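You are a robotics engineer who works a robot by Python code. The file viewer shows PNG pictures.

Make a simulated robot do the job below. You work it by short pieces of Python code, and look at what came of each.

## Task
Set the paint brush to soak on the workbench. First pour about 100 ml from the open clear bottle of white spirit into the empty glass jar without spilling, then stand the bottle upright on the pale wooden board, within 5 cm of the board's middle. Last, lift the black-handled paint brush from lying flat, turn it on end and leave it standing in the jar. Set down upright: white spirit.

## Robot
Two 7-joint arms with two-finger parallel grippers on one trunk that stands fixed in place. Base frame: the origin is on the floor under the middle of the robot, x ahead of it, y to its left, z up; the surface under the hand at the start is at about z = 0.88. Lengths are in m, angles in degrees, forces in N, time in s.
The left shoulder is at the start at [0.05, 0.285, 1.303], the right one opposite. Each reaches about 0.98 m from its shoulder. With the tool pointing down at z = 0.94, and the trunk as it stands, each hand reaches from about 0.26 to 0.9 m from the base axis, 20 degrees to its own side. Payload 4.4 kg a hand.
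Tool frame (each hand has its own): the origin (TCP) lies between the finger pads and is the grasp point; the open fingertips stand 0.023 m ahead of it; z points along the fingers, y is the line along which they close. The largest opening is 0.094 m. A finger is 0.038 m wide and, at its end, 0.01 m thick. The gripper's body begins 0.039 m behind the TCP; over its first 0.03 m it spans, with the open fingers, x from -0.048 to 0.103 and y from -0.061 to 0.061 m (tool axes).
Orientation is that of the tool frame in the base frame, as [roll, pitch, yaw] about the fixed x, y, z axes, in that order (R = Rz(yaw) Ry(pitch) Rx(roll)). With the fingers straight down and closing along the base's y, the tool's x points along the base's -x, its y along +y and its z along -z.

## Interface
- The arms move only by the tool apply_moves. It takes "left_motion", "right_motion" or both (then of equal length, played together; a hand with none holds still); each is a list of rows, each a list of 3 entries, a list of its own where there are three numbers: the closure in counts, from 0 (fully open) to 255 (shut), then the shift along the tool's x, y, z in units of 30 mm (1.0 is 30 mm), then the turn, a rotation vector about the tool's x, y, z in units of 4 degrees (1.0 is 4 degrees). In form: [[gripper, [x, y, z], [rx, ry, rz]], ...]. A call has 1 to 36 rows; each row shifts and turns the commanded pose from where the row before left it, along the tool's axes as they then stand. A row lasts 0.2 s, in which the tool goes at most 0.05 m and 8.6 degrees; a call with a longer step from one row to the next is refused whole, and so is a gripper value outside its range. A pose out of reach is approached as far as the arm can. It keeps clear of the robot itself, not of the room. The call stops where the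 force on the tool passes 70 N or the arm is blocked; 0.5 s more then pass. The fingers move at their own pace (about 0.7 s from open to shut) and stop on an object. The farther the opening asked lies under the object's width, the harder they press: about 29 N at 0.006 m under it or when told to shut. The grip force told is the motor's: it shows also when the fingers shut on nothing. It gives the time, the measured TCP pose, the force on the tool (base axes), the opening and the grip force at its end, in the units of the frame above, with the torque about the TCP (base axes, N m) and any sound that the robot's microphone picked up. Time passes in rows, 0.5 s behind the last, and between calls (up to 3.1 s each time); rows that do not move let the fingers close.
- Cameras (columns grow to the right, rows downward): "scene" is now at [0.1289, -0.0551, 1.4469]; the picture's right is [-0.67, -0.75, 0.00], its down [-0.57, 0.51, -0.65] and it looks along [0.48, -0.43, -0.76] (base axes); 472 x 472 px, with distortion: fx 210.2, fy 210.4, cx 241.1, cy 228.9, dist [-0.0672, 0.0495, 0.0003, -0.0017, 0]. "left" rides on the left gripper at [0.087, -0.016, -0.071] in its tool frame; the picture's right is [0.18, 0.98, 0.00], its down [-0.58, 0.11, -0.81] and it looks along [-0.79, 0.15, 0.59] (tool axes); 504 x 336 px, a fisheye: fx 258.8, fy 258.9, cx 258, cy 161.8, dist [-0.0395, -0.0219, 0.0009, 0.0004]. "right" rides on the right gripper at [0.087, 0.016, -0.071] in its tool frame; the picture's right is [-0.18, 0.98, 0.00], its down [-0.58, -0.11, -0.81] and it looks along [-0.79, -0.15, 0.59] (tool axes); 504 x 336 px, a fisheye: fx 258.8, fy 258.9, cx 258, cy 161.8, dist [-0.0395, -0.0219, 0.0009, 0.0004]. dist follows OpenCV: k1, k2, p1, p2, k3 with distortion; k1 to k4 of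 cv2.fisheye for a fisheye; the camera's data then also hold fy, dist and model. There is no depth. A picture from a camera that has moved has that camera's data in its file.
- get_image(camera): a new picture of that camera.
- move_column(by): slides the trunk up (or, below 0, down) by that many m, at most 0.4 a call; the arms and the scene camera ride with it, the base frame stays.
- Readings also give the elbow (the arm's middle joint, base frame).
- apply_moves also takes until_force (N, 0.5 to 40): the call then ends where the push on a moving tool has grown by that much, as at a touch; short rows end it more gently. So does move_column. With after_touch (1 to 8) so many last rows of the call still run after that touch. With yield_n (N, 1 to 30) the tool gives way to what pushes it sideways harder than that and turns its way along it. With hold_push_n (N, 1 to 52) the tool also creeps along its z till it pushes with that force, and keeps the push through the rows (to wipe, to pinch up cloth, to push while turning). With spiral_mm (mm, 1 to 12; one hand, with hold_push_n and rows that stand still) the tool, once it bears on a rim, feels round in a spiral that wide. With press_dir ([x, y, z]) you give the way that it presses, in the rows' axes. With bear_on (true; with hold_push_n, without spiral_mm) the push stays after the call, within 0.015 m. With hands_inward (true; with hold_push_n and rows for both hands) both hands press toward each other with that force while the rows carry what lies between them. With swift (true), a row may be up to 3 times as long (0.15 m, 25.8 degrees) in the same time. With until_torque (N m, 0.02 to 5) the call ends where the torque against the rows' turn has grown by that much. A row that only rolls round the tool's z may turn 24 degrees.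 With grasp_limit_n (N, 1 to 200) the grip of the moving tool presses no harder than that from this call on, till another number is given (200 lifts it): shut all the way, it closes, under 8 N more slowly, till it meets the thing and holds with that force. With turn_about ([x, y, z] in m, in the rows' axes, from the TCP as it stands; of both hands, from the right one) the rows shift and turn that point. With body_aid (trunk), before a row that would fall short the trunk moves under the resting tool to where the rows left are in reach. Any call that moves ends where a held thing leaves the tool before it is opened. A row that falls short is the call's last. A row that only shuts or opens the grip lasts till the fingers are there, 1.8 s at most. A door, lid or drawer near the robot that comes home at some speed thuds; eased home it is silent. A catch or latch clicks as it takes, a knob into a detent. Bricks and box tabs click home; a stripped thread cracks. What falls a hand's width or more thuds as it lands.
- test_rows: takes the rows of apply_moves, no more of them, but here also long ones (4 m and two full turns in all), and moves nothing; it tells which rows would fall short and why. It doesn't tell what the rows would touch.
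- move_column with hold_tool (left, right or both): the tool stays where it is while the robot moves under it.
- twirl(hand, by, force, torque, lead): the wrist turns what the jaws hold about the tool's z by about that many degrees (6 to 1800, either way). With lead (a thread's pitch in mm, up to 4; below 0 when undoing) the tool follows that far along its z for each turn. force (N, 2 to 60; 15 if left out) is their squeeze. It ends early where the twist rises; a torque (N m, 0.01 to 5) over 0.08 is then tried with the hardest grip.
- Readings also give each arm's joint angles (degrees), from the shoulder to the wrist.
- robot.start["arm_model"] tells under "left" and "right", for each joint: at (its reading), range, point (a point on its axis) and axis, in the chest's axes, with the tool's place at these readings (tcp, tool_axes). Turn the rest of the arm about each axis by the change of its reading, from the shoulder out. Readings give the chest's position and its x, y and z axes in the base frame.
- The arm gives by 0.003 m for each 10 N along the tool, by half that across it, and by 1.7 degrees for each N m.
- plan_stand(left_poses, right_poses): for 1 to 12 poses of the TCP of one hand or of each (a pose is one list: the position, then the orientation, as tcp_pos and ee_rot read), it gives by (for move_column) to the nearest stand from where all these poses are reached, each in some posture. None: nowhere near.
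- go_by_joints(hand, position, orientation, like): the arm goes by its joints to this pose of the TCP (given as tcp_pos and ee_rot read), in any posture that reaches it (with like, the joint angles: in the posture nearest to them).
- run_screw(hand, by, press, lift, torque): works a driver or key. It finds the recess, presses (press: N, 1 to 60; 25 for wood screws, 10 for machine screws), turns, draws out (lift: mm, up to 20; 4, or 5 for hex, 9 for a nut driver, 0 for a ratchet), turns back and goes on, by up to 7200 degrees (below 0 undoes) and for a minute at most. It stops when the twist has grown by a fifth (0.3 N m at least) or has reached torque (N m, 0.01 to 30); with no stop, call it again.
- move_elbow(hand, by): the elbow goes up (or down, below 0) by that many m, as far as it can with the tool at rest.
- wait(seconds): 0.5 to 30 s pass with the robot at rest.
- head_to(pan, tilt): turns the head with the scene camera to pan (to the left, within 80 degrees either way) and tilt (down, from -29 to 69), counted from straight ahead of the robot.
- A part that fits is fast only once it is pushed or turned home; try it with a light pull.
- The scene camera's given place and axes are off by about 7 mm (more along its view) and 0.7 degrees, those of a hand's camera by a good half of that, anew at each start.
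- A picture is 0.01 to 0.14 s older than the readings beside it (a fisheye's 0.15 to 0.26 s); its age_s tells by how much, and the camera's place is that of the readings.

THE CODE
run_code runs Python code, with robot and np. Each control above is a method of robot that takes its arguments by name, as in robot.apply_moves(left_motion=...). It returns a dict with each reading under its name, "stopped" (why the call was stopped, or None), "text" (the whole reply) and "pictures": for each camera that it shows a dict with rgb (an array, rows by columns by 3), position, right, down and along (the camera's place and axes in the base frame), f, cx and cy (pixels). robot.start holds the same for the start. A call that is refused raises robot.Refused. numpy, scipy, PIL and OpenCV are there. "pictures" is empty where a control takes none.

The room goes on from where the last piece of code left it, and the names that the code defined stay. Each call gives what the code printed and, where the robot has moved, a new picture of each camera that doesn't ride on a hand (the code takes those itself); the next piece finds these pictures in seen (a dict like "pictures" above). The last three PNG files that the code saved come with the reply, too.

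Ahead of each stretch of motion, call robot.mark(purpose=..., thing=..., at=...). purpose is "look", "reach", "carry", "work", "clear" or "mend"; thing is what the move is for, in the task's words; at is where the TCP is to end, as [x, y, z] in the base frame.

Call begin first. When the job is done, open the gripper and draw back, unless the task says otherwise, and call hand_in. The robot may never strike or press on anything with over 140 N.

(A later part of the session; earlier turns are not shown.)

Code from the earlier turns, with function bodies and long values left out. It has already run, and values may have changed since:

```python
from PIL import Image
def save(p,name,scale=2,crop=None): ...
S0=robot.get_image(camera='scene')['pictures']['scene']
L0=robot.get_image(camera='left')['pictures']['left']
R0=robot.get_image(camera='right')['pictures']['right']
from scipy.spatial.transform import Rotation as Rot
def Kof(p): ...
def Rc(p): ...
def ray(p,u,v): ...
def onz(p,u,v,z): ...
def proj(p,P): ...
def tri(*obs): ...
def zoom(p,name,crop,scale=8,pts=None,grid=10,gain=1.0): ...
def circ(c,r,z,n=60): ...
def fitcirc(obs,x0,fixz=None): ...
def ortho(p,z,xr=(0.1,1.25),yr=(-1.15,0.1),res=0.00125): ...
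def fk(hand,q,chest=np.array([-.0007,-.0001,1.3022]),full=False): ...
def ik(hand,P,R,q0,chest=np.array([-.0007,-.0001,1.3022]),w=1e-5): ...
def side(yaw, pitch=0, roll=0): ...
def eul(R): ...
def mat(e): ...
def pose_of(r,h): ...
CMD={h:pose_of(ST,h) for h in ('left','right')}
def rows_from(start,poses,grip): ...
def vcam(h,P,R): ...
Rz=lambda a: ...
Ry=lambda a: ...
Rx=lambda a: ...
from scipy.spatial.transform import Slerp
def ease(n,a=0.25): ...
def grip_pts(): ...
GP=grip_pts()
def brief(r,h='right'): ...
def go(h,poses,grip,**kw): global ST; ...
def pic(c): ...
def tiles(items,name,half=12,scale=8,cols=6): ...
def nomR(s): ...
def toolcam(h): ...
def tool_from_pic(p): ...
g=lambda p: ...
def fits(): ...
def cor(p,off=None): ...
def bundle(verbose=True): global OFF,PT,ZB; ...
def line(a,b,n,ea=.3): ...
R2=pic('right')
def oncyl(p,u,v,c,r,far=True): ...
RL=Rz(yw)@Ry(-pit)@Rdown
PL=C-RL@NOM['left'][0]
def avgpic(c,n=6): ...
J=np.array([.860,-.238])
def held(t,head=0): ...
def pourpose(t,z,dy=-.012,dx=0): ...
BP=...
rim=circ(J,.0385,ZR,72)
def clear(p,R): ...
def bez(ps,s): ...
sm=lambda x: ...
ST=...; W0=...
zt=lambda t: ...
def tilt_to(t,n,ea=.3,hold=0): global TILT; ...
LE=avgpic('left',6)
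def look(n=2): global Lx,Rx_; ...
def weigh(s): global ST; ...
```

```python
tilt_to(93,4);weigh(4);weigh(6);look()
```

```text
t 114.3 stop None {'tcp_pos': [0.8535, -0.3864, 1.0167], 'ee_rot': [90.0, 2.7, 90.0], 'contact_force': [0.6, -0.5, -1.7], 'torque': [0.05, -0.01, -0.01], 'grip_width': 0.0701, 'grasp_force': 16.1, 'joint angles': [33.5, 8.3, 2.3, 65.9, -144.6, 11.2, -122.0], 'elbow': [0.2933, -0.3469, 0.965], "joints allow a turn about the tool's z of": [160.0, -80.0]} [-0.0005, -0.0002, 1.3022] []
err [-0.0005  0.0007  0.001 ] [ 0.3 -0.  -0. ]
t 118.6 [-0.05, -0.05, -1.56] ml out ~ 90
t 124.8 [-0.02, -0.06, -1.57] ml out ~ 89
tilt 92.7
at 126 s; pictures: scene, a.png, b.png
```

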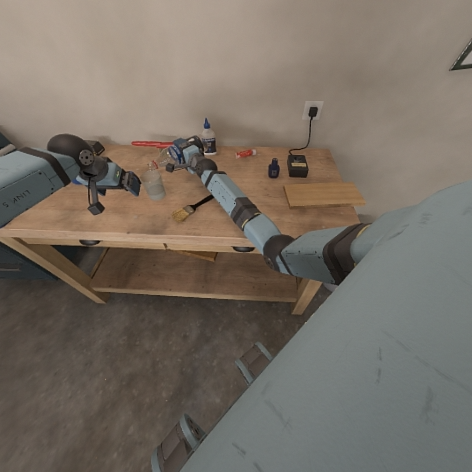

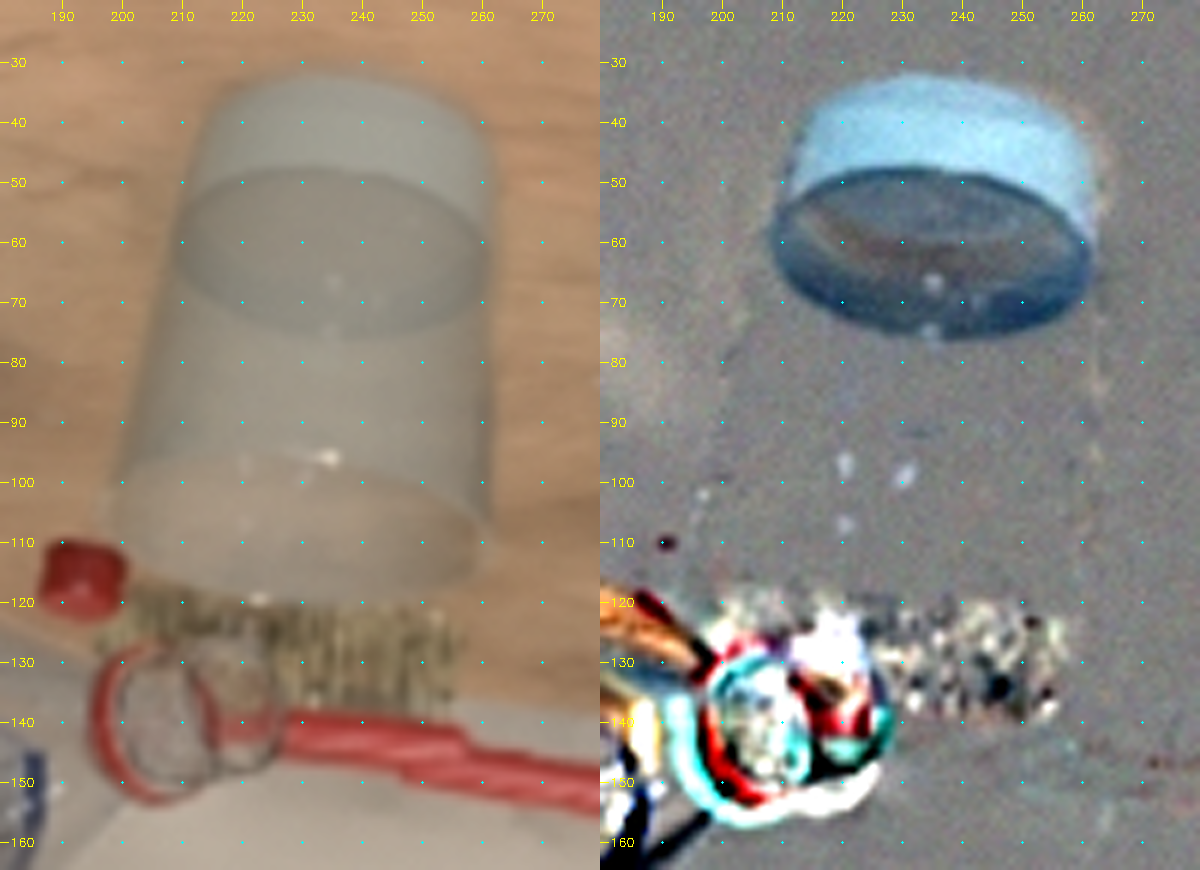

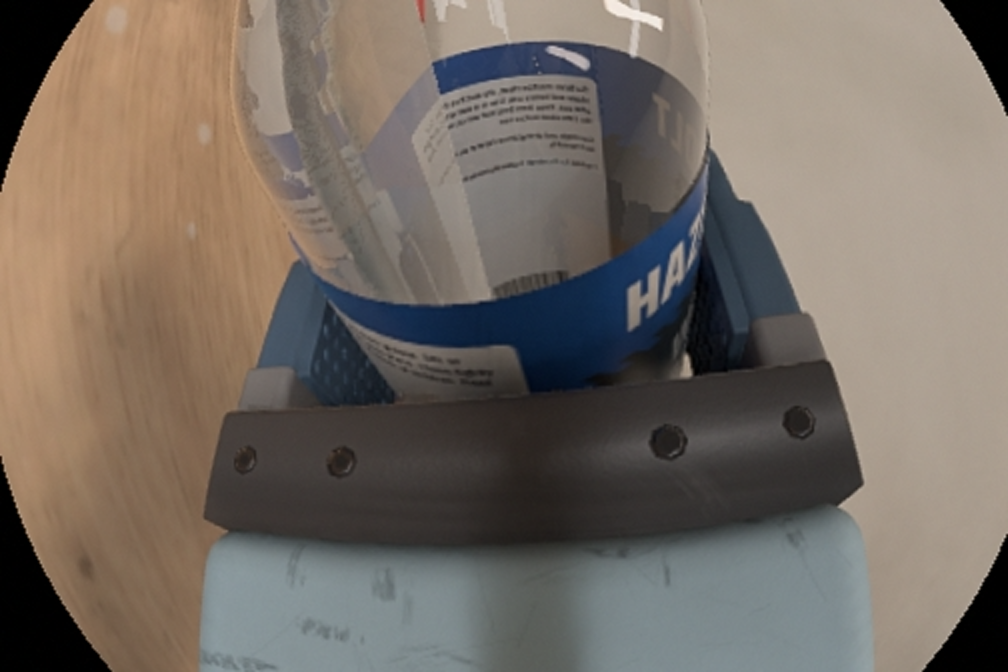

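```python
tilt_to(93.25,2);weigh(10);look()
```

```text
t 129.8 stop None {'tcp_pos': [0.8541, -0.3878, 1.0162], 'ee_rot': [89.8, 3.4, 90.0], 'contact_force': [-0.4, -0.4, -1.0], 'torque': [0.0, 0.01, -0.03], 'grip_width': 0.0701, 'grasp_force': 15.9, 'joint angles': [33.5, 8.4, 2.2, 65.9, -144.9, 11.2, -122.2], 'elbow': [0.2965, -0.3472, 0.969], "joints allow a turn about the tool's z of": [160.0, -70.0]} [-0.0005, -0.0002, 1.3022] []
err [ 0.0001 -0.0008 -0.0001] [-0.15   -0.1997  0.0116]
t 140.0 [0.05, 0.06, -1.54] ml out ~ 93
tilt 93.39999999999999
at 141 s; pictures: scene, a.png, b.png
```

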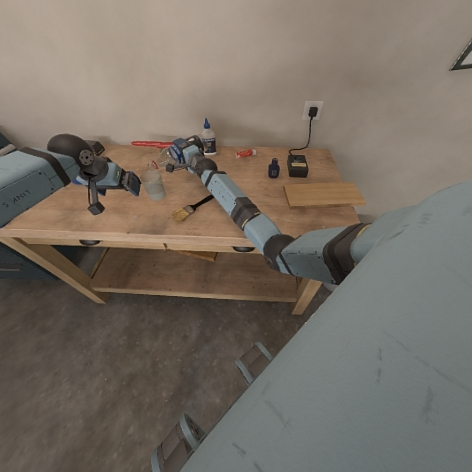

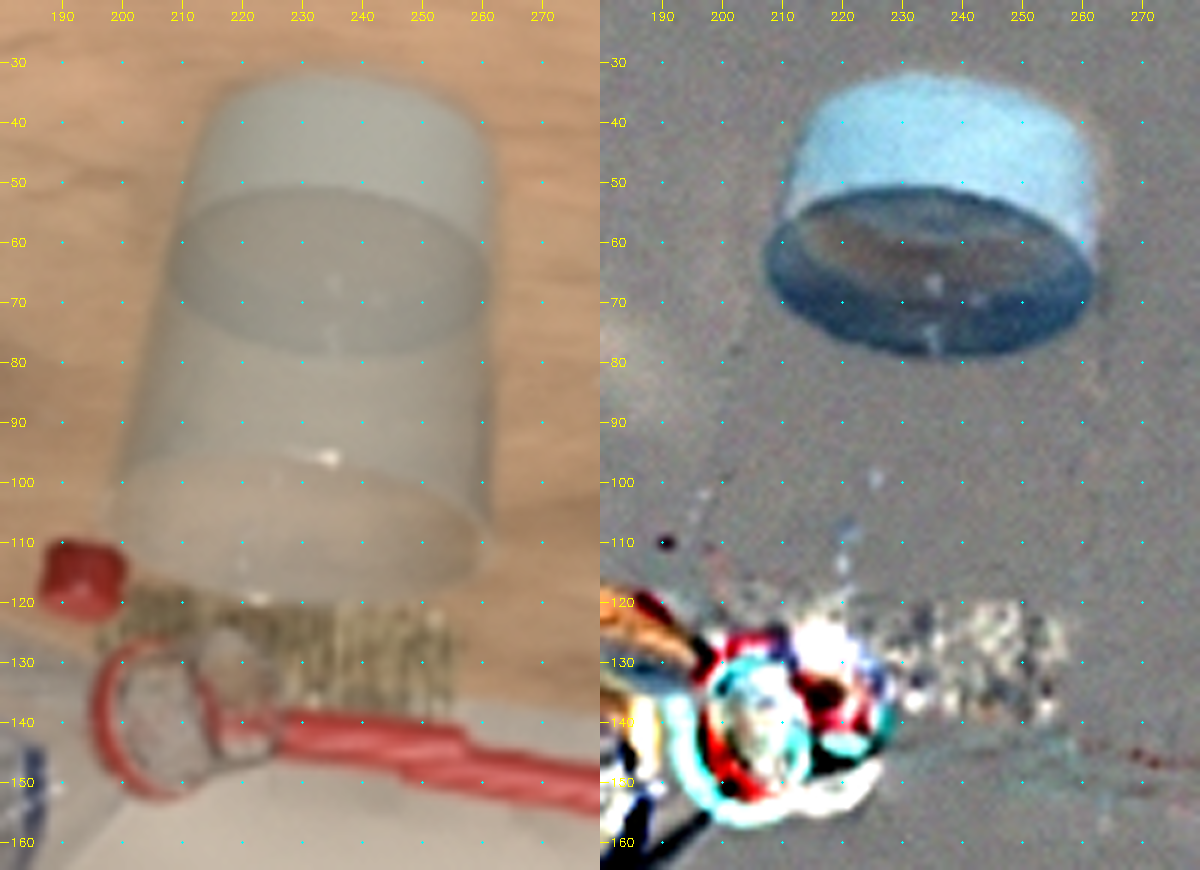

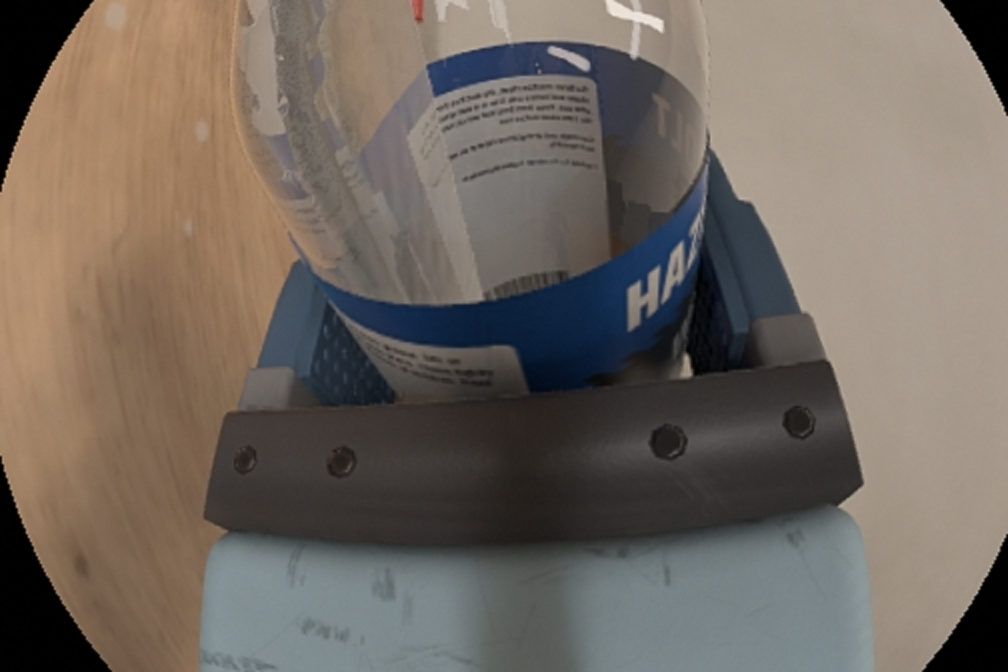

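```python
robot.mark(purpose='work',thing='pour white spirit into the glass jar',at=pourpose(68,zt(68))[0].tolist())
tilt_to(68,11,.25);weigh(20);look(4)
# board corners
Sb=cor(S0);cs=np.array([onz(Sb,*c,.894) for c in [(283.3,184.4),(352.5,182),(365.5,202.5),(289.5,205.7)]]);print(cs,cs.mean(0))
print(onz(cor(R2),455.5,143,.894),onz(cor(R2),436,277,.894))
```

```text
t 144.1 stop None {'tcp_pos': [0.8532, -0.3829, 1.0015], 'ee_rot': [89.9, -21.8, 90.0], 'contact_force': [-0.4, 0.3, -0.4], 'torque': [0.03, 0.03, 0.03], 'grip_width': 0.0701, 'grasp_force': 16.0, 'joint angles': [33.4, 5.6, 5.9, 64.3, -133.8, 11.1, -112.5], 'elbow': [0.2985, -0.3276, 0.9657], "joints allow a turn about the tool's z of": [150.0, -100.0]} [-0.0005, -0.0002, 1.3022] []
err [-0.0008  0.0001  0.0009] [-0.2    -0.0928 -0.0373]
t 164.1 [-0.04, 0.0, -1.46] ml out ~ 103
tilt 68.2
[[ 0.5418 -0.6537  0.894 ]
 [ 0.3541 -0.8895  0.894 ]
 [ 0.2546 -0.8091  0.894 ]
 [ 0.4423 -0.5731  0.894 ]] [ 0.3982 -0.7314  0.894 ]
[ 0.5427 -0.6533  0.894 ] [ 0.4394 -0.5734  0.894 ]
at 164 s; pictures: scene, a.png, b.png
```

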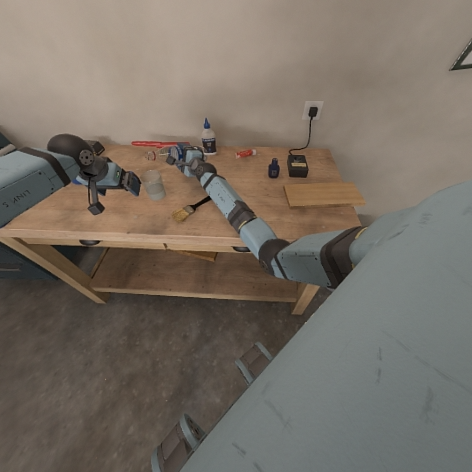

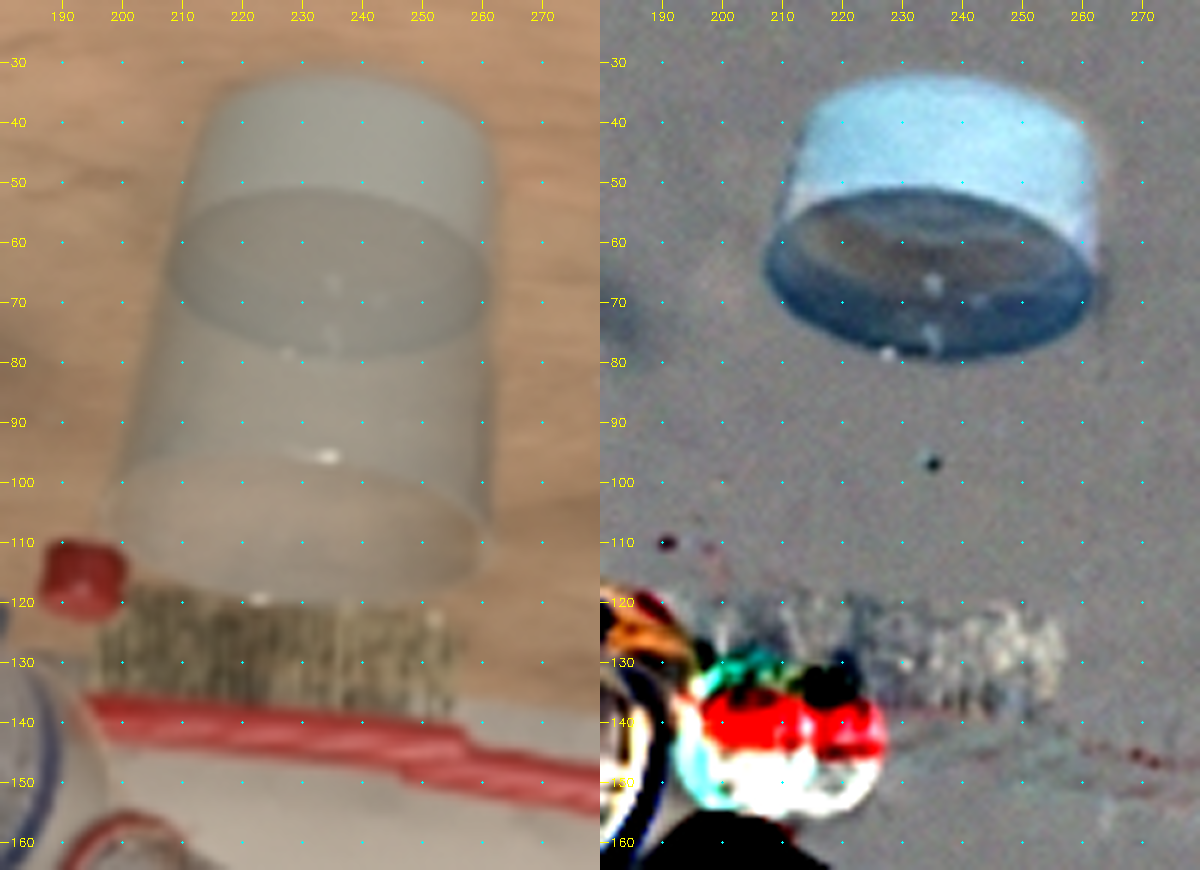

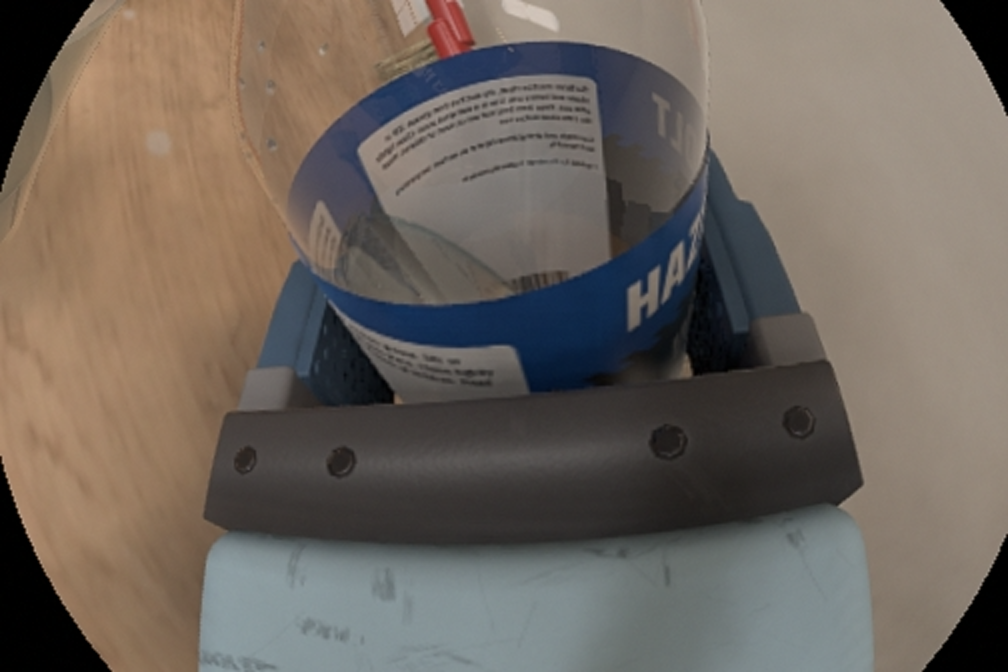

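```python
BD=np.array([.399,-.730]);Rb=side(-35);Pb=np.r_[BD,1.005]-.006*Rb[:,2];Ps=CMD['right'][0]
c2=[(bez([Ps,Ps+[-.06,-.03,.09],[.50,-.50,1.08],Pb+[0,0,.09],Pb],s),side(-35*sm((s-.25)/.65),0,-68*(1-sm(s/.5)))) for s in ease(32,.2)]
print(np.round([clear(*c) for c in c2],3).T)
print(min(np.linalg.norm((p+BP@r.T)[:,:2]-[.63,-.685],axis=1).min() for p,r in c2))
rw=rows_from(CMD['right'],c2,255);print(max(np.linalg.norm(x[2]) for x in rw)*4,max(np.linalg.norm(x[1]) for x in rw)*.03)
t=robot.test_rows(right_motion=rw)['text'];print(t)
if t.startswith('every'):
    robot.mark(purpose='carry',thing='bottle of white spirit',at=(Pb-[0,0,.009]).tolist())
    go('right',c2,255);R5=pic('right');R5['name']=None;S5=avgpic('scene',3);save(R5,'b.png',2)
    zoom(cor(S5),'a.png',(270,120,380,240),8,np.vstack([cs,circ(BD,.037,.894),circ(BD,.0145,1.143)]))
```

```text
[[0.055 0.06  0.065 0.071 0.075 0.078 0.079 0.079 0.08  0.081 0.084 0.087 0.091 0.094 0.097 0.098 0.098 0.097 0.096 0.094 0.091 0.087 0.083 0.078 0.072 0.064
  0.056 0.047 0.039 0.032 0.028 0.026]
 [0.038 0.043 0.052 0.063 0.079 0.099 0.122 0.146 0.171 0.196 0.22  0.244 0.268 0.292 0.318 0.346 0.374 0.403 0.43  0.456 0.48  0.503 0.524 0.543 0.56  0.574
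  0.584 0.592 0.595 0.597 0.598 0.598]]
0.11067347793359616
7.425412556567251 0.02966519836646745
every row is in reach
t 171.5 stop None {'tcp_pos': [0.3937, -0.7268, 1.0042], 'ee_rot': [-35.0, -89.7, -179.8], 'contact_force': [-0.4, 0.6, -0.7], 'torque': [0.0, 0.03, -0.01], 'grip_width': 0.0701, 'grasp_force': 15.7, 'joint angles': [-0.8, 1.4, 57.8, 109.7, -128.7, 29.8, -45.6], 'elbow': [0.0549, -0.3125, 0.8826], "joints allow a turn about the tool's z of": [300.0, -180.0]} [-0.0006, -0.0003, 1.302] []
err [-0.0004 -0.0002 -0.0008] [ 0.0005 -0.3     0.2   ]
at 172 s; pictures: scene, b.png, a.png
```

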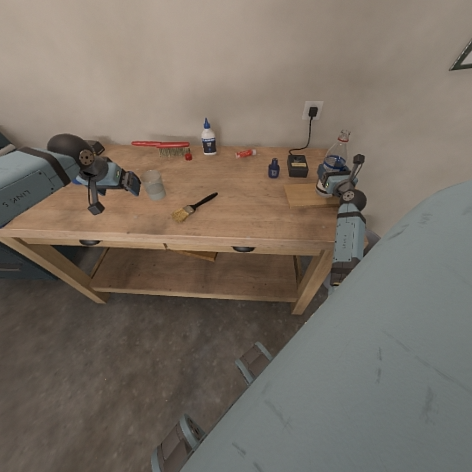

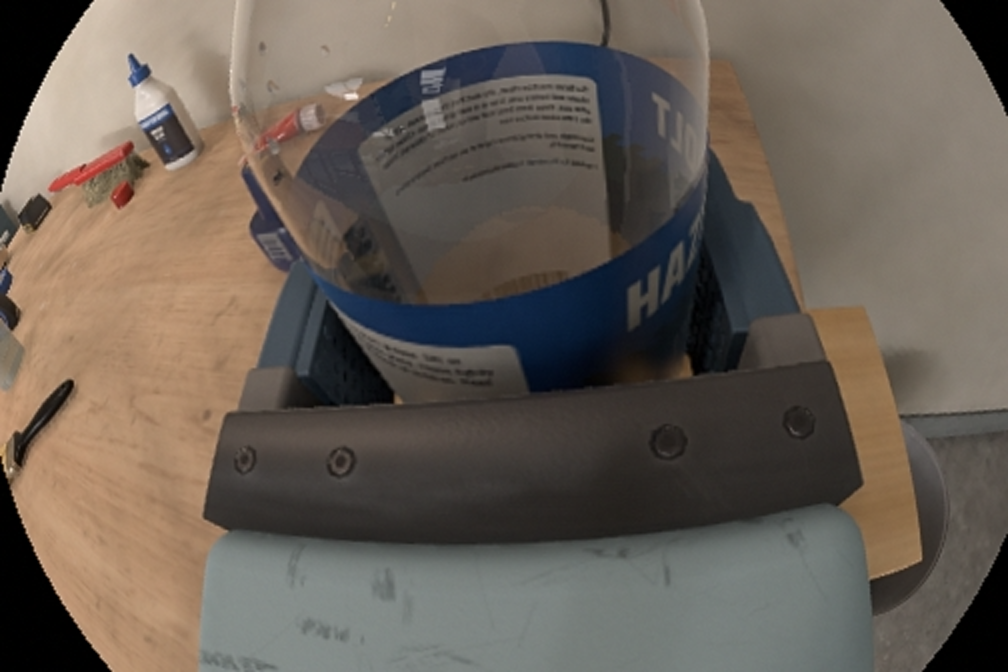

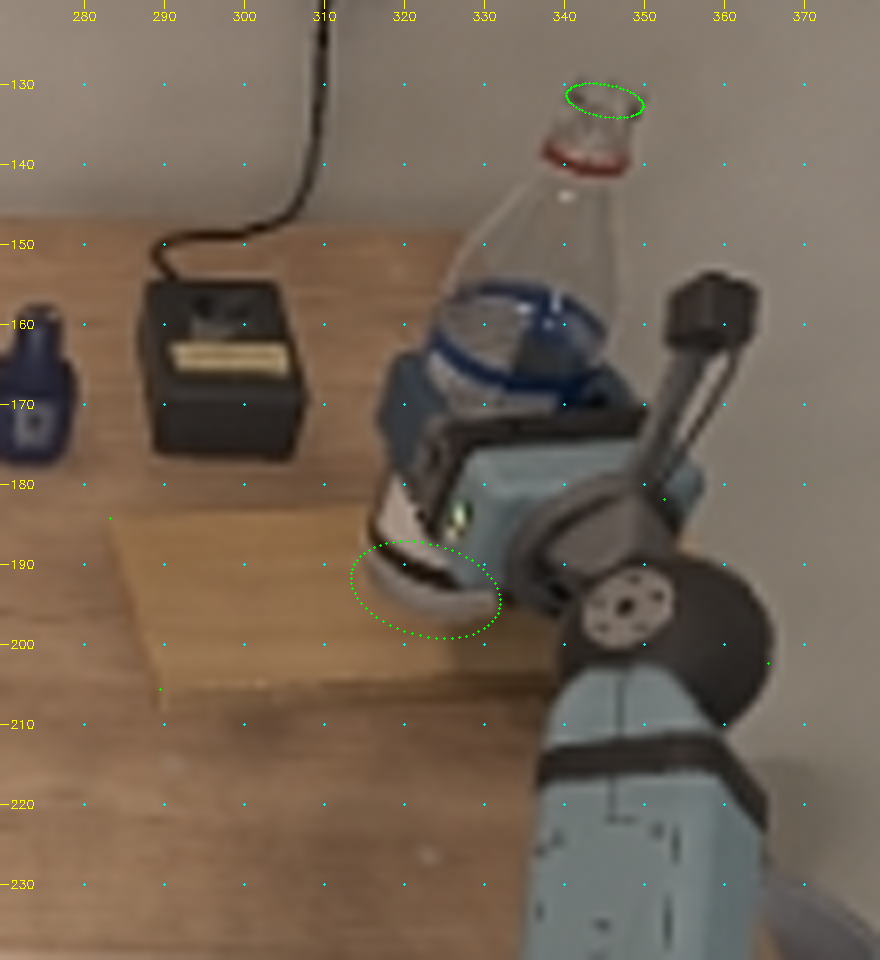

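```python
r=go('right',[(Pb-[0,0,.0012*i],Rb) for i in range(1,17)],255,until_force=3)
print(r['text'][:300])
```

```text
t 173.6 stop stopped in row 8 (right hand): the force on the tool changed by as much as was asked; the commanded pose now lies on the row's line, as far along as the tool got {'tcp_pos': [0.3939, -0.726, 0.9984], 'ee_rot': [-13.5, -89.7, 158.6], 'contact_force': [0.0, -0.1, 1.2], 'torque': [-0.04, 0.01, 0.04], 'grip_width': 0.0701, 'grasp_force': 15.6, 'joint angles': [-1.4, 1.5, 57.3, 109.0, -127.5, 28.7, -46.5], 'elbow': [0.0512, -0.3127, 0.8782], "joints allow a turn about the tool's z of": [300.0, -180.0]} [-0.0008, -0.0, 1.302] []
err [-0.0002  0.0006  0.0126] [-0.1097 -0.2792  0.1   ]
time_s: 173.6
left_tcp_pos: [0.7388, -0.1046, 1.0644]
left_ee_rot: [-179.8, 25.1, 136.1]
left_contact_force: [-0.2, 1.0, 0.3]
left_torque: [-0.02, -0.01, 0.01]
left_grip_width: 0.0944
left_grasp_force: 0.2
left_joint angles: [79.8, 1.3, -86.3, 60.0, -107.2, 63.7, -163.8]
left_elbow: [0.464, 0.2743,
at 174 s; pictures: scene
```

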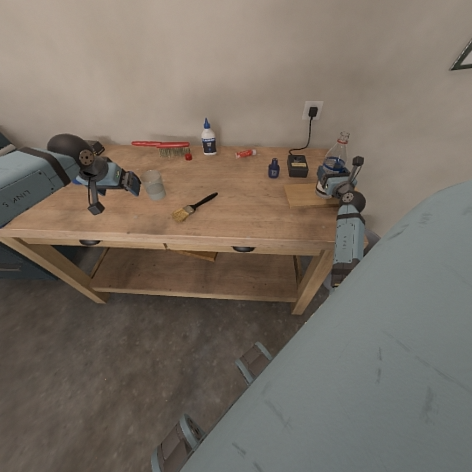

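```python
o=[ortho(cor(p),.885,(.63,.75),(-.45,-.19),.0003) for p in (L0,R0,S5)]
Image.fromarray(np.vstack(o)).save('a.png')
```

```text
at 174 s; pictures: a.png
```

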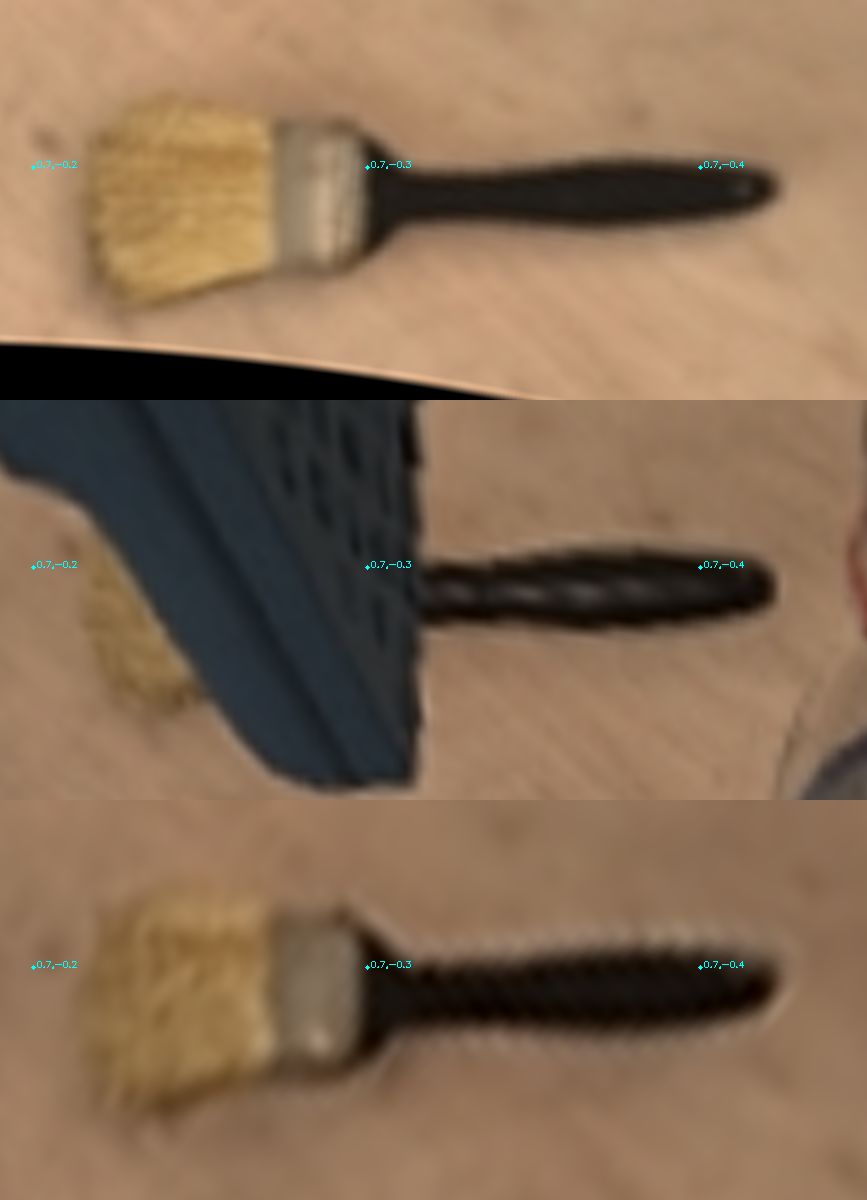

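```python
YB=-88.6;Rk=side(YB,90);Pk=np.array([.6925,-.370,.9035]);Ph=Pk+[0,0,.06]
Ps,Rs=CMD['right'];zb=Rb[:,2]
Pr=Ps-.075*zb+[0,0,.008]
ret=[(Ps,Rs)]*3+[(Ps+(Pr-Ps)*s,Rb) for s in (.05,.18,.4,.68,1)]
n=24;t_=(np.arange(n)+.5)/n;v=np.sin(np.minimum(1,(1-t_)/.25)*np.pi/2);ss=np.cumsum(v)/v.sum()
tr=[(bez([Pr,Pr-.10*zb+[0,.03,.03],[.48,-.40,1.10],Ph+[0,0,.13],Ph],s),side(-35+(YB+35)*sm((s-.15)/.8),90*sm((s-.05)/.9))) for s in ss]
path=ret+tr
def bclear(p,r):
    X=np.vstack([p+GP@r.T,p-r[:,2]*.162]);return np.linalg.norm(X[:,:2]-BD,axis=1).min()-.0375,X[:,2].min()-.878
print(np.round([bclear(*c) for c in path],3).T)
gr=[0]*len(ret)+[int(110*sm((s-.4)/.5)) for s in ss]
rw=rows_from(CMD['right'],path,gr);print(max(np.linalg.norm(x[2]) for x in rw)*4,max(np.linalg.norm(x[1]) for x in rw)*.03)
print(np.round([p for p,r in path],3)[::3])
ext=[(Pk,Rk),(Pk+[0,0,.1],Rk),(np.array([.842,-.24,1.15]),side(10)),(np.array([.88,-.235,1.035]),side(10,14))]
print(robot.test_rows(right_motion=rows_from(CMD['right'],path+ext,0))['text'])
q=ST['right_joint angles']
for p,r in (path+ext)[6::2]+ext[-1:]:
    q,e=ik('right',p,r,q,w=1e-4);print(np.round(q),round(e,4),fk('right',q,full=True)[2][3])
```

```text
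[[0.008 0.008 0.008 0.01  0.009 0.011 0.021 0.037 0.049 0.058 0.064 0.07  0.076 0.085 0.099 0.116 0.131 0.144 0.16  0.176 0.193 0.21  0.226 0.241 0.255 0.267
  0.277 0.284 0.289 0.291 0.291 0.291]
 [0.07  0.07  0.07  0.071 0.072 0.074 0.076 0.078 0.084 0.091 0.099 0.109 0.119 0.129 0.14  0.152 0.156 0.159 0.161 0.161 0.161 0.159 0.155 0.149 0.141 0.131
  0.117 0.102 0.087 0.074 0.066 0.062]]
8.2326312988668 0.03374870672778348
[[ 0.394 -0.726  0.998]
 [ 0.391 -0.724  0.999]
 [ 0.352 -0.697  1.004]
 [ 0.317 -0.646  1.019]
 [ 0.34  -0.581  1.04 ]
 [ 0.401 -0.514  1.058]
 [ 0.482 -0.456  1.068]
 [ 0.567 -0.411  1.065]
 [ 0.639 -0.384  1.045]
 [ 0.683 -0.372  1.004]
 [ 0.692 -0.37   0.967]]
right hand would fall short: row 17, 18, 19, 20, 21, 22, 23, 24, 25, 26, 27, 28, 29, 30, 31, 32, 33, 34, 35, 36 (row 17: joint 3, 5 at its end (1 is at the shoulder); short by 0.011 m and 3.0 degrees; another posture of the arm reaches the last pose; with body_aid the robot looks for a place from which the rows are in reach)
[  -6.   -3.   59.  116. -126.   30.  -46.] 0.0 [ 0.0149 -0.2814  0.8832]
[ -10.   -7.   60.  122. -125.   31.  -45.] 0.0 [-0.0128 -0.2498  0.8878]
[  -8.  -13.   59.  129. -132.   35.  -42.] 0.0001 [-0.0005 -0.2076  0.8919]
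[  -1.  -20.   58.  135. -149.   46.  -37.] 0.0002 [ 0.0541 -0.1559  0.9021]
[   4.  -23.   53.  138. -164.   55.  -30.] 0.0248 [ 0.0891 -0.1358  0.9112]
[   7.  -23.   51.  137. -164.   64.  -26.] 0.0853 [ 0.1125 -0.1353  0.9145]
[  19.   56.  -25.  128. -164.  111.   88.] 0.0014 [ 0.1428 -0.6304  1.0813]
[  38.   53.  -39.  116. -146.  115.  101.] 0.0004 [ 0.2228 -0.6125  1.1035]
[  44.   46.  -40.  103. -136.  115.  107.] 0.0001 [ 0.271  -0.577   1.0963]
[  46.   39.  -36.   92. -133.  113.  110.] 0.0 [ 0.3001 -0.5406  1.0817]
[  47.   35.  -35.   83. -131.  108.  111.] 0.0 [ 0.3159 -0.5149  1.0721]
[  46.   33.  -35.   78. -132.  104.  110.] 0.0 [ 0.3206 -0.5015  1.0647]
[  45.   32.  -36.   76. -133.  102.  110.] 0.0 [ 0.3191 -0.4972  1.0593]
[  43.   30.  -37.   71. -135.   95.  108.] 0.0 [ 0.3104 -0.4875  1.0421]
[  38.    4.   -7.   80. -164.   28.   -6.] 0.0024 [ 0.3215 -0.3144  0.9831]
[  40.    1.   -5.   65. -164.   29.  -12.] 0.0006 [ 0.3341 -0.2904  0.9929]
at 174 s; pictures: scene
```

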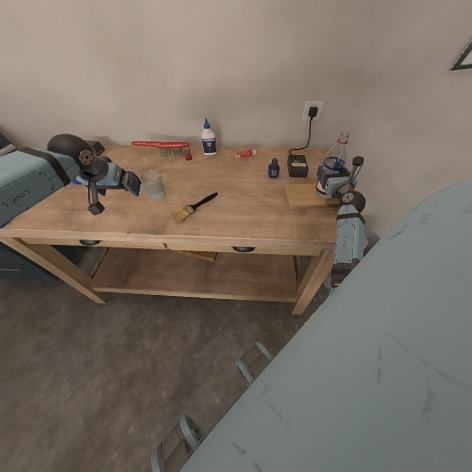

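```python
qa,e=ik('right',Pr,Rb,ST['right_joint angles'],w=1e-4);print(qa)
def orth(r):return Rot.from_matrix(r).as_matrix()
for seed in ([46,33,-35,78,-132,104,110],[55,45,-60,78,-112,100,110],[46,33,-35,78,48,-104,-70],[38,15,-10,78,20,-108,-75],[33,-5,20,78,-15,-108,-75]):
    qb,e=ik('right',Ph,Rk,seed,w=1e-4);print('END',np.round(qb),e)
    ps=[]
    for s in np.linspace(0,1,21):
        p,r,pts=fk('right',qa*(1-s)+qb*s,full=True);ps.append((p,orth(r)))
        if round(s*20)%4==0:print(round(s,2),p,r[:,2],r[:,0],pts[3],np.round(bclear(p,r),3))
    print('turn',sum(np.degrees(Rot.from_matrix(a[1].T@b[1]).magnitude()) for a,b in zip(ps,ps[1:])))
    print(robot.test_rows(right_motion=rows_from(CMD['right'],[(Pr,Rb)]+ps[1:]+ext,0))['text'])
```

```text
[  -8.6477   -4.8047   59.3831  119.033  -124.7738   30.0191  -45.7853]
END [  45.   32.  -36.   76. -133.  102.  109.] 9.614013521211062e-06
0.0 [ 0.3325 -0.683   1.0064] [ 0.8191 -0.5736 -0.    ] [0. 0. 1.] [-0.0038 -0.2671  0.8855] [0.037 0.078]
0.2 [ 0.5265 -0.5754  1.0101] [ 0.9896 -0.1052 -0.0986] [ 0.0257 -0.5445  0.8384] [ 0.0802 -0.3166  0.8841] [0.008 0.059]
0.4 [ 0.6464 -0.4428  1.0248] [ 0.9036  0.326  -0.2778] [ 0.4254 -0.7583  0.494 ] [ 0.1598 -0.3643  0.9043] [0.185 0.079]
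0.6 [ 0.6964 -0.342   1.0166] [ 0.6385  0.5138 -0.573 ] [ 0.6678 -0.7399  0.0807] [ 0.229  -0.4102  0.9432] [0.309 0.075]
0.8 [ 0.7043 -0.3149  0.9865] [ 0.3169  0.374  -0.8716] [ 0.5006 -0.8465 -0.1812] [ 0.283  -0.4544  0.9964] [0.329 0.058]
1.0 [ 0.6925 -0.37    0.9635] [-0.  0. -1.] [ 0.0244 -0.9997 -0.    ] [ 0.3187 -0.4971  1.0587] [0.291 0.063]
turn 182.48805343117945
right hand would fall short: row 24, 25 (row 24: joint 3, 5 at its end (1 is at the shoulder); short by 0.062 m and 32.0 degrees; another posture of the arm reaches the last pose; with body_aid the robot looks for a place from which the rows are in reach)
END [  56.   40.  -58.   76. -117.   91.  117.] 3.3138378581091254e-05
0.0 [ 0.3325 -0.683   1.0064] [ 0.8191 -0.5736 -0.    ] [0. 0. 1.] [-0.0038 -0.2671  0.8855] [0.037 0.078]
0.2 [ 0.5571 -0.5469  1.044 ] [ 0.9995 -0.0313 -0.0105] [-0.0091 -0.5688  0.8224] [ 0.0968 -0.3273  0.8866] [0.034 0.088]
0.4 [ 0.6764 -0.3795  1.0821] [ 0.8751  0.4561 -0.1617] [ 0.4714 -0.728   0.4978] [ 0.1889 -0.3848  0.9183] [0.256 0.13 ]
0.6 [ 0.7117 -0.2648  1.0663] [ 0.5874  0.6351 -0.5015] [ 0.7641 -0.6394  0.0852] [ 0.2626 -0.4396  0.9745] [0.384 0.123]
0.8 [ 0.71   -0.2603  1.0088] [ 0.2882  0.4314 -0.8549] [ 0.5826 -0.7875 -0.201 ] [ 0.3112 -0.4922  1.0466] [0.38  0.079]
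1.0 [ 0.6925 -0.37    0.9635] [-0.0001  0.     -1.    ] [ 0.0245 -0.9997 -0.    ] [ 0.331  -0.5423  1.1254] [0.291 0.063]
turn 202.39705149854873
right hand would fall short: row 24, 25 (row 24: joint 3, 5 at its end (1 is at the shoulder); short by 0.064 m and 32.0 degrees; another posture of the arm reaches the last pose; with body_aid the robot looks for a place from which the rows are in reach)
END [  45.   32.  -36.   76.   47. -102.  -71.] 9.605726297915658e-06
0.0 [ 0.3325 -0.683   1.0064] [ 0.8191 -0.5736 -0.    ] [0. 0. 1.] [-0.0038 -0.2671  0.8855] [0.037 0.078]
0.2 [ 0.4861 -0.646   1.0907] [ 0.7405 -0.5408  0.399 ] [-0.6106 -0.2933  0.7357] [ 0.0802 -0.3166  0.8841] [0.003 0.092]
0.4 [ 0.6179 -0.5986  1.1114] [ 0.7276 -0.6362  0.2564] [-0.6852 -0.6561  0.3163] [ 0.1598 -0.3643  0.9043] [0.067 0.127]
0.6 [ 0.7295 -0.5045  1.073 ] [ 0.8426 -0.4894 -0.2247] [-0.4831 -0.8713  0.0861] [ 0.229  -0.4102  0.9432] [0.197 0.13 ]
0.8 [ 0.7553 -0.4037  1.0053] [ 0.6315 -0.174  -0.7556] [-0.2221 -0.9743  0.0387] [ 0.283  -0.4544  0.9964] [0.274 0.07 ]
1.0 [ 0.6925 -0.37    0.9635] [-0.  0. -1.] [ 0.0244 -0.9997 -0.    ] [ 0.3187 -0.4971  1.0587] [0.291 0.063]
turn 194.592256546606
right hand would fall short: row 14, 15, 16, 17, 18, 19, 20, 21, 22, 23, 24, 25 (row 14: joint 3, 5 at its end (1 is at the shoulder); short by 0.006 m and 2.0 degrees; another posture of the arm reaches the last pose; with body_aid the robot looks for a place from which the rows are in reach)
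END [  38.   18.  -12.   76.   23. -111.  -84.] 3.2224530790537386e-05
0.0 [ 0.3325 -0.683   1.0064] [ 0.8191 -0.5736 -0.    ] [0. 0. 1.] [-0.0038 -0.2671  0.8855] [0.037 0.078]
0.2 [ 0.4473 -0.6726  1.062 ] [ 0.6803 -0.6433  0.3511] [-0.5757 -0.1727  0.7992] [ 0.0691 -0.2973  0.8824] [-0.024  0.07 ]
0.4 [ 0.5518 -0.6557  1.0556] [ 0.5584 -0.8131  0.1645] [-0.7695 -0.4335  0.469 ] [ 0.1403 -0.3265  0.8938] [-0.007  0.078]
0.6 [ 0.6594 -0.5843  1.0097] [ 0.6015 -0.7231 -0.3397] [-0.6773 -0.687   0.2631] [ 0.2065 -0.3549  0.9185] [0.118 0.065]
0.8 [ 0.715  -0.4664  0.9682] [ 0.4781 -0.3404 -0.8096] [-0.3834 -0.9103  0.1564] [ 0.2651 -0.3826  0.9548] [0.223 0.035]
1.0 [ 0.6925 -0.37    0.9635] [ 0.0001 -0.     -1.    ] [ 0.0243 -0.9997  0.    ] [ 0.3142 -0.4098  1.0004] [0.291 0.062]
turn 181.49413770342179
right hand would fall short: row 16, 17, 18, 19, 20, 21, 22, 23, 24, 25 (row 16: joint 3, 5 at its end (1 is at the shoulder); short by 0.016 m and 6.0 degrees; another posture of the arm reaches the last pose; with body_aid the robot looks for a place from which the rows are in reach)
END [  38.    1.   11.   76.   -7. -113. -103.] 8.743604779814367e-05
0.0 [ 0.3325 -0.683   1.0064] [ 0.8191 -0.5736 -0.    ] [0. 0. 1.] [-0.0038 -0.2671  0.8855] [0.037 0.078]
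0.2 [ 0.414  -0.6888  1.0366] [ 0.6208 -0.7217  0.3061] [-0.4932 -0.0561  0.8681] [ 0.0677 -0.2735  0.8823] [-0.027  0.053]
0.4 [ 0.4893 -0.6851  1.0118] [ 0.3796 -0.9185  0.1106] [-0.7148 -0.2152  0.6654] [ 0.1383 -0.2794  0.8913] [0.009 0.039]
0.6 [ 0.5843 -0.6268  0.9594] [ 0.316  -0.8617 -0.397 ] [-0.6992 -0.4943  0.5164] [ 0.206 -0.285  0.912] [0.056 0.017]
0.8 [ 0.6659 -0.5056  0.9338] [ 0.2695 -0.4682 -0.8415] [-0.441  -0.8368  0.3244] [ 0.2688 -0.2902  0.9436] [0.176 0.004]
1.0 [ 0.6925 -0.37    0.9635] [ 0.0001 -0.0001 -1.    ] [ 0.024  -0.9997  0.0001] [ 0.325  -0.2953  0.9849] [0.291 0.062]
turn 170.14149242963026
right hand would fall short: row 24, 25 (row 24: the arm would meet the robot's body; short by 0.189 m and 96.0 degrees; another posture of the arm reaches the last pose; with body_aid the robot looks for a place from which the rows are in reach)
at 174 s; pictures: scene
```

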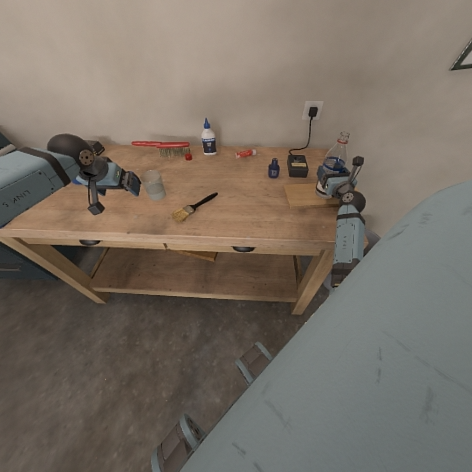

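```python
qb,_=ik('right',Ph,Rk,[46,33,-35,78,-132,104,110],w=1e-4)
def blend(qa,qb,Ra,Rb_,k):
    sl=Slerp([0,1],Rot.from_matrix([Ra,Rb_]))
    def f(s):
        s=float(np.clip(s,0,1));A=sl(s);Q=Rot.from_matrix(fk('right',qa*(1-s)+qb*s)[1])
        return (Rot.from_rotvec((Q*A.inv()).as_rotvec()*k)*A).as_matrix()
    return f
BR=np.array([[x,y,.018] for x in np.linspace(-.154,.05,12) for y in(-.029,.029)])
GL=PL+np.vstack([GP,[[0,0,-.16]]])@RL.T
Rj=side(35);Pj=np.r_[J,1.15]-.018*Rj[:,2];Rl=side(35,14);Pl=np.r_[J,.882]-Rl@[-.154,0,.018]
qk,_=ik('right',Pk+[0,0,.05],Rk,qb,w=1e-4);qj,_=ik('right',Pj,Rj,[42,15,-20,75,-135,40,-20],w=1e-4);print(np.round(qk),np.round(qj))
for k in (.5,.7,.9):
    f=blend(qa,qb,Rb,Rk,k)
    n=27;t_=(np.arange(n)+.5)/n;v=np.sin(np.minimum(1,(1-t_)/.25)*np.pi/2);ss=np.cumsum(v)/v.sum();so=ease(n,.18)
    tr=[(bez([Pr,Pr-.09*zb+[0,.05,.03],[.55,-.42,1.08],Ph+[0,0,.11],Ph],s),f(o)) for s,o in zip(ss,so)]
    path=ret+tr;rw=rows_from(CMD['right'],path,0)
    print(k,max(np.linalg.norm(x[2]) for x in rw)*4,np.round([bclear(*c) for c in tr],3).min(0))
    g_=blend(qk,qj,Rk,Rj,k)
    up=[(bez([Pk,Pk+[0,0,.16],Pj+[-.08,-.06,.02],Pj],s),g_(sm((s-.08)/.9))) for s in np.linspace(.08,1,13)]
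    print(' ',min((p+BR@r.T)[:,2].min() for p,r in up),min(np.linalg.norm((p+np.vstack([BR,GP])@r.T)[:,None]-GL[None],axis=2).min() for p,r in up+[(Pl,Rl)]),min(np.linalg.norm((p+BR@r.T)[:,None]-rim[None],axis=2).min() for p,r in up))
    print(robot.test_rows(right_motion=rows_from(CMD['right'],[ret[-1]]+tr[::2]+[(Pk,Rk)]+up+[(Pl,Rl)],0))['text'])
```

```text
[  45.   32.  -36.   75. -133.  101.  109.] [  42.   13.  -11.   73. -107.   36.  -48.]
0.5 5.613322238826665 [0.046 0.062]
  0.9228351897531322 0.053910456618460806 0.02471970854341389
every row is in reach
0.7 6.802474809908182 [0.046 0.062]
  0.92283509605416 0.05358853374748945 0.02468017090095476
every row is in reach
0.9 8.19591591311793 [0.035 0.062]
  0.9228350023550592 0.05574397805262727 0.02464282090488998
every row is in reach
at 174 s; pictures: scene
```

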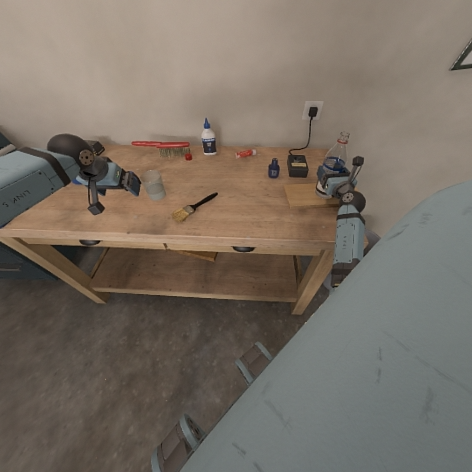

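```python
robot.mark(purpose='clear',thing='bottle of white spirit',at=Pr.tolist())
r=go('right',[(Ps,Rs)]*2+line((Ps,Rs),(Pr,Rb),7),0)
S6=pic('scene');S6['name']=None;R6=pic('right');R6['name']=None
f=blend(qa,qb,Rb,Rk,.6);n=25;ss=ease(n,.18);so=ease(n,.22)
tr=[(bez([Pr,Pr-.07*zb+[0,.07,.03],[.55,-.42,1.08],Ph+[0,0,.11],Ph],s),f(o)) for s,o in zip(ss,so)];tr[-1]=(Ph,Rk)
gr=[int(110*sm((s-.4)/.5)) for s in ss]
t=robot.test_rows(right_motion=rows_from(CMD['right'],tr,gr))['text'];cl=np.array([bclear(*c) for c in tr]);print(t,cl[:,0].round(3))
if t.startswith('every') and not r['stopped'] and cl[:,0].min()>.03:
    robot.mark(purpose='reach',thing='paint brush',at=Pk.tolist())
    go('right',tr,gr,grasp_limit_n=200);R7=avgpic('right',2);S7=avgpic('scene',2)
    zoom(cor(R7),'a.png',(0,0,504,336),2,[[.694-.005*a,-.423+.207*a,.885] for a in np.linspace(0,1,40)],grid=50)
save(R6,'b.png',2)
```

```text
t 176.3 stop None {'tcp_pos': [0.3309, -0.6812, 1.0061], 'ee_rot': [-169.3, -89.5, -45.5], 'contact_force': [0.6, 0.7, -0.2], 'torque': [-0.02, -0.02, -0.02], 'grip_width': 0.094, 'grasp_force': 0.1, 'joint angles': [-9.8, -4.3, 58.6, 119.2, -125.6, 29.3, -43.9], 'elbow': [-0.0119, -0.2734, 0.889], "joints allow a turn about the tool's z of": [0.0, -180.0]} [-0.0007, -0.0001, 1.3026] []
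err [-0.0016  0.0018 -0.0003] [0.3572 0.3498 0.2   ]
every row is in reach [0.038 0.041 0.044 0.046 0.047 0.052 0.059 0.046 0.045 0.059 0.074 0.085 0.106 0.132 0.159 0.186 0.21  0.231 0.25  0.264 0.276 0.284 0.289 0.291 0.291]
t 182.5 stop None {'tcp_pos': [0.6937, -0.371, 0.9629], 'ee_rot': [179.9, 0.1, -88.7], 'contact_force': [0.2, -0.4, 0.6], 'torque': [0.02, 0.0, -0.05], 'grip_width': 0.0548, 'grasp_force': 0.1, 'joint angles': [43.7, 29.9, -31.5, 75.6, -136.6, 103.5, 107.5], 'elbow': [0.3183, -0.4849, 1.0487], "joints allow a turn about the tool's z of": [80.0, -290.0]} [-0.0008, -0.0001, 1.3017] []
err [ 0.0012 -0.001  -0.0006] [ 0.0976  0.1023 -0.0999]
at 183 s; pictures: scene, a.png, b.png
```

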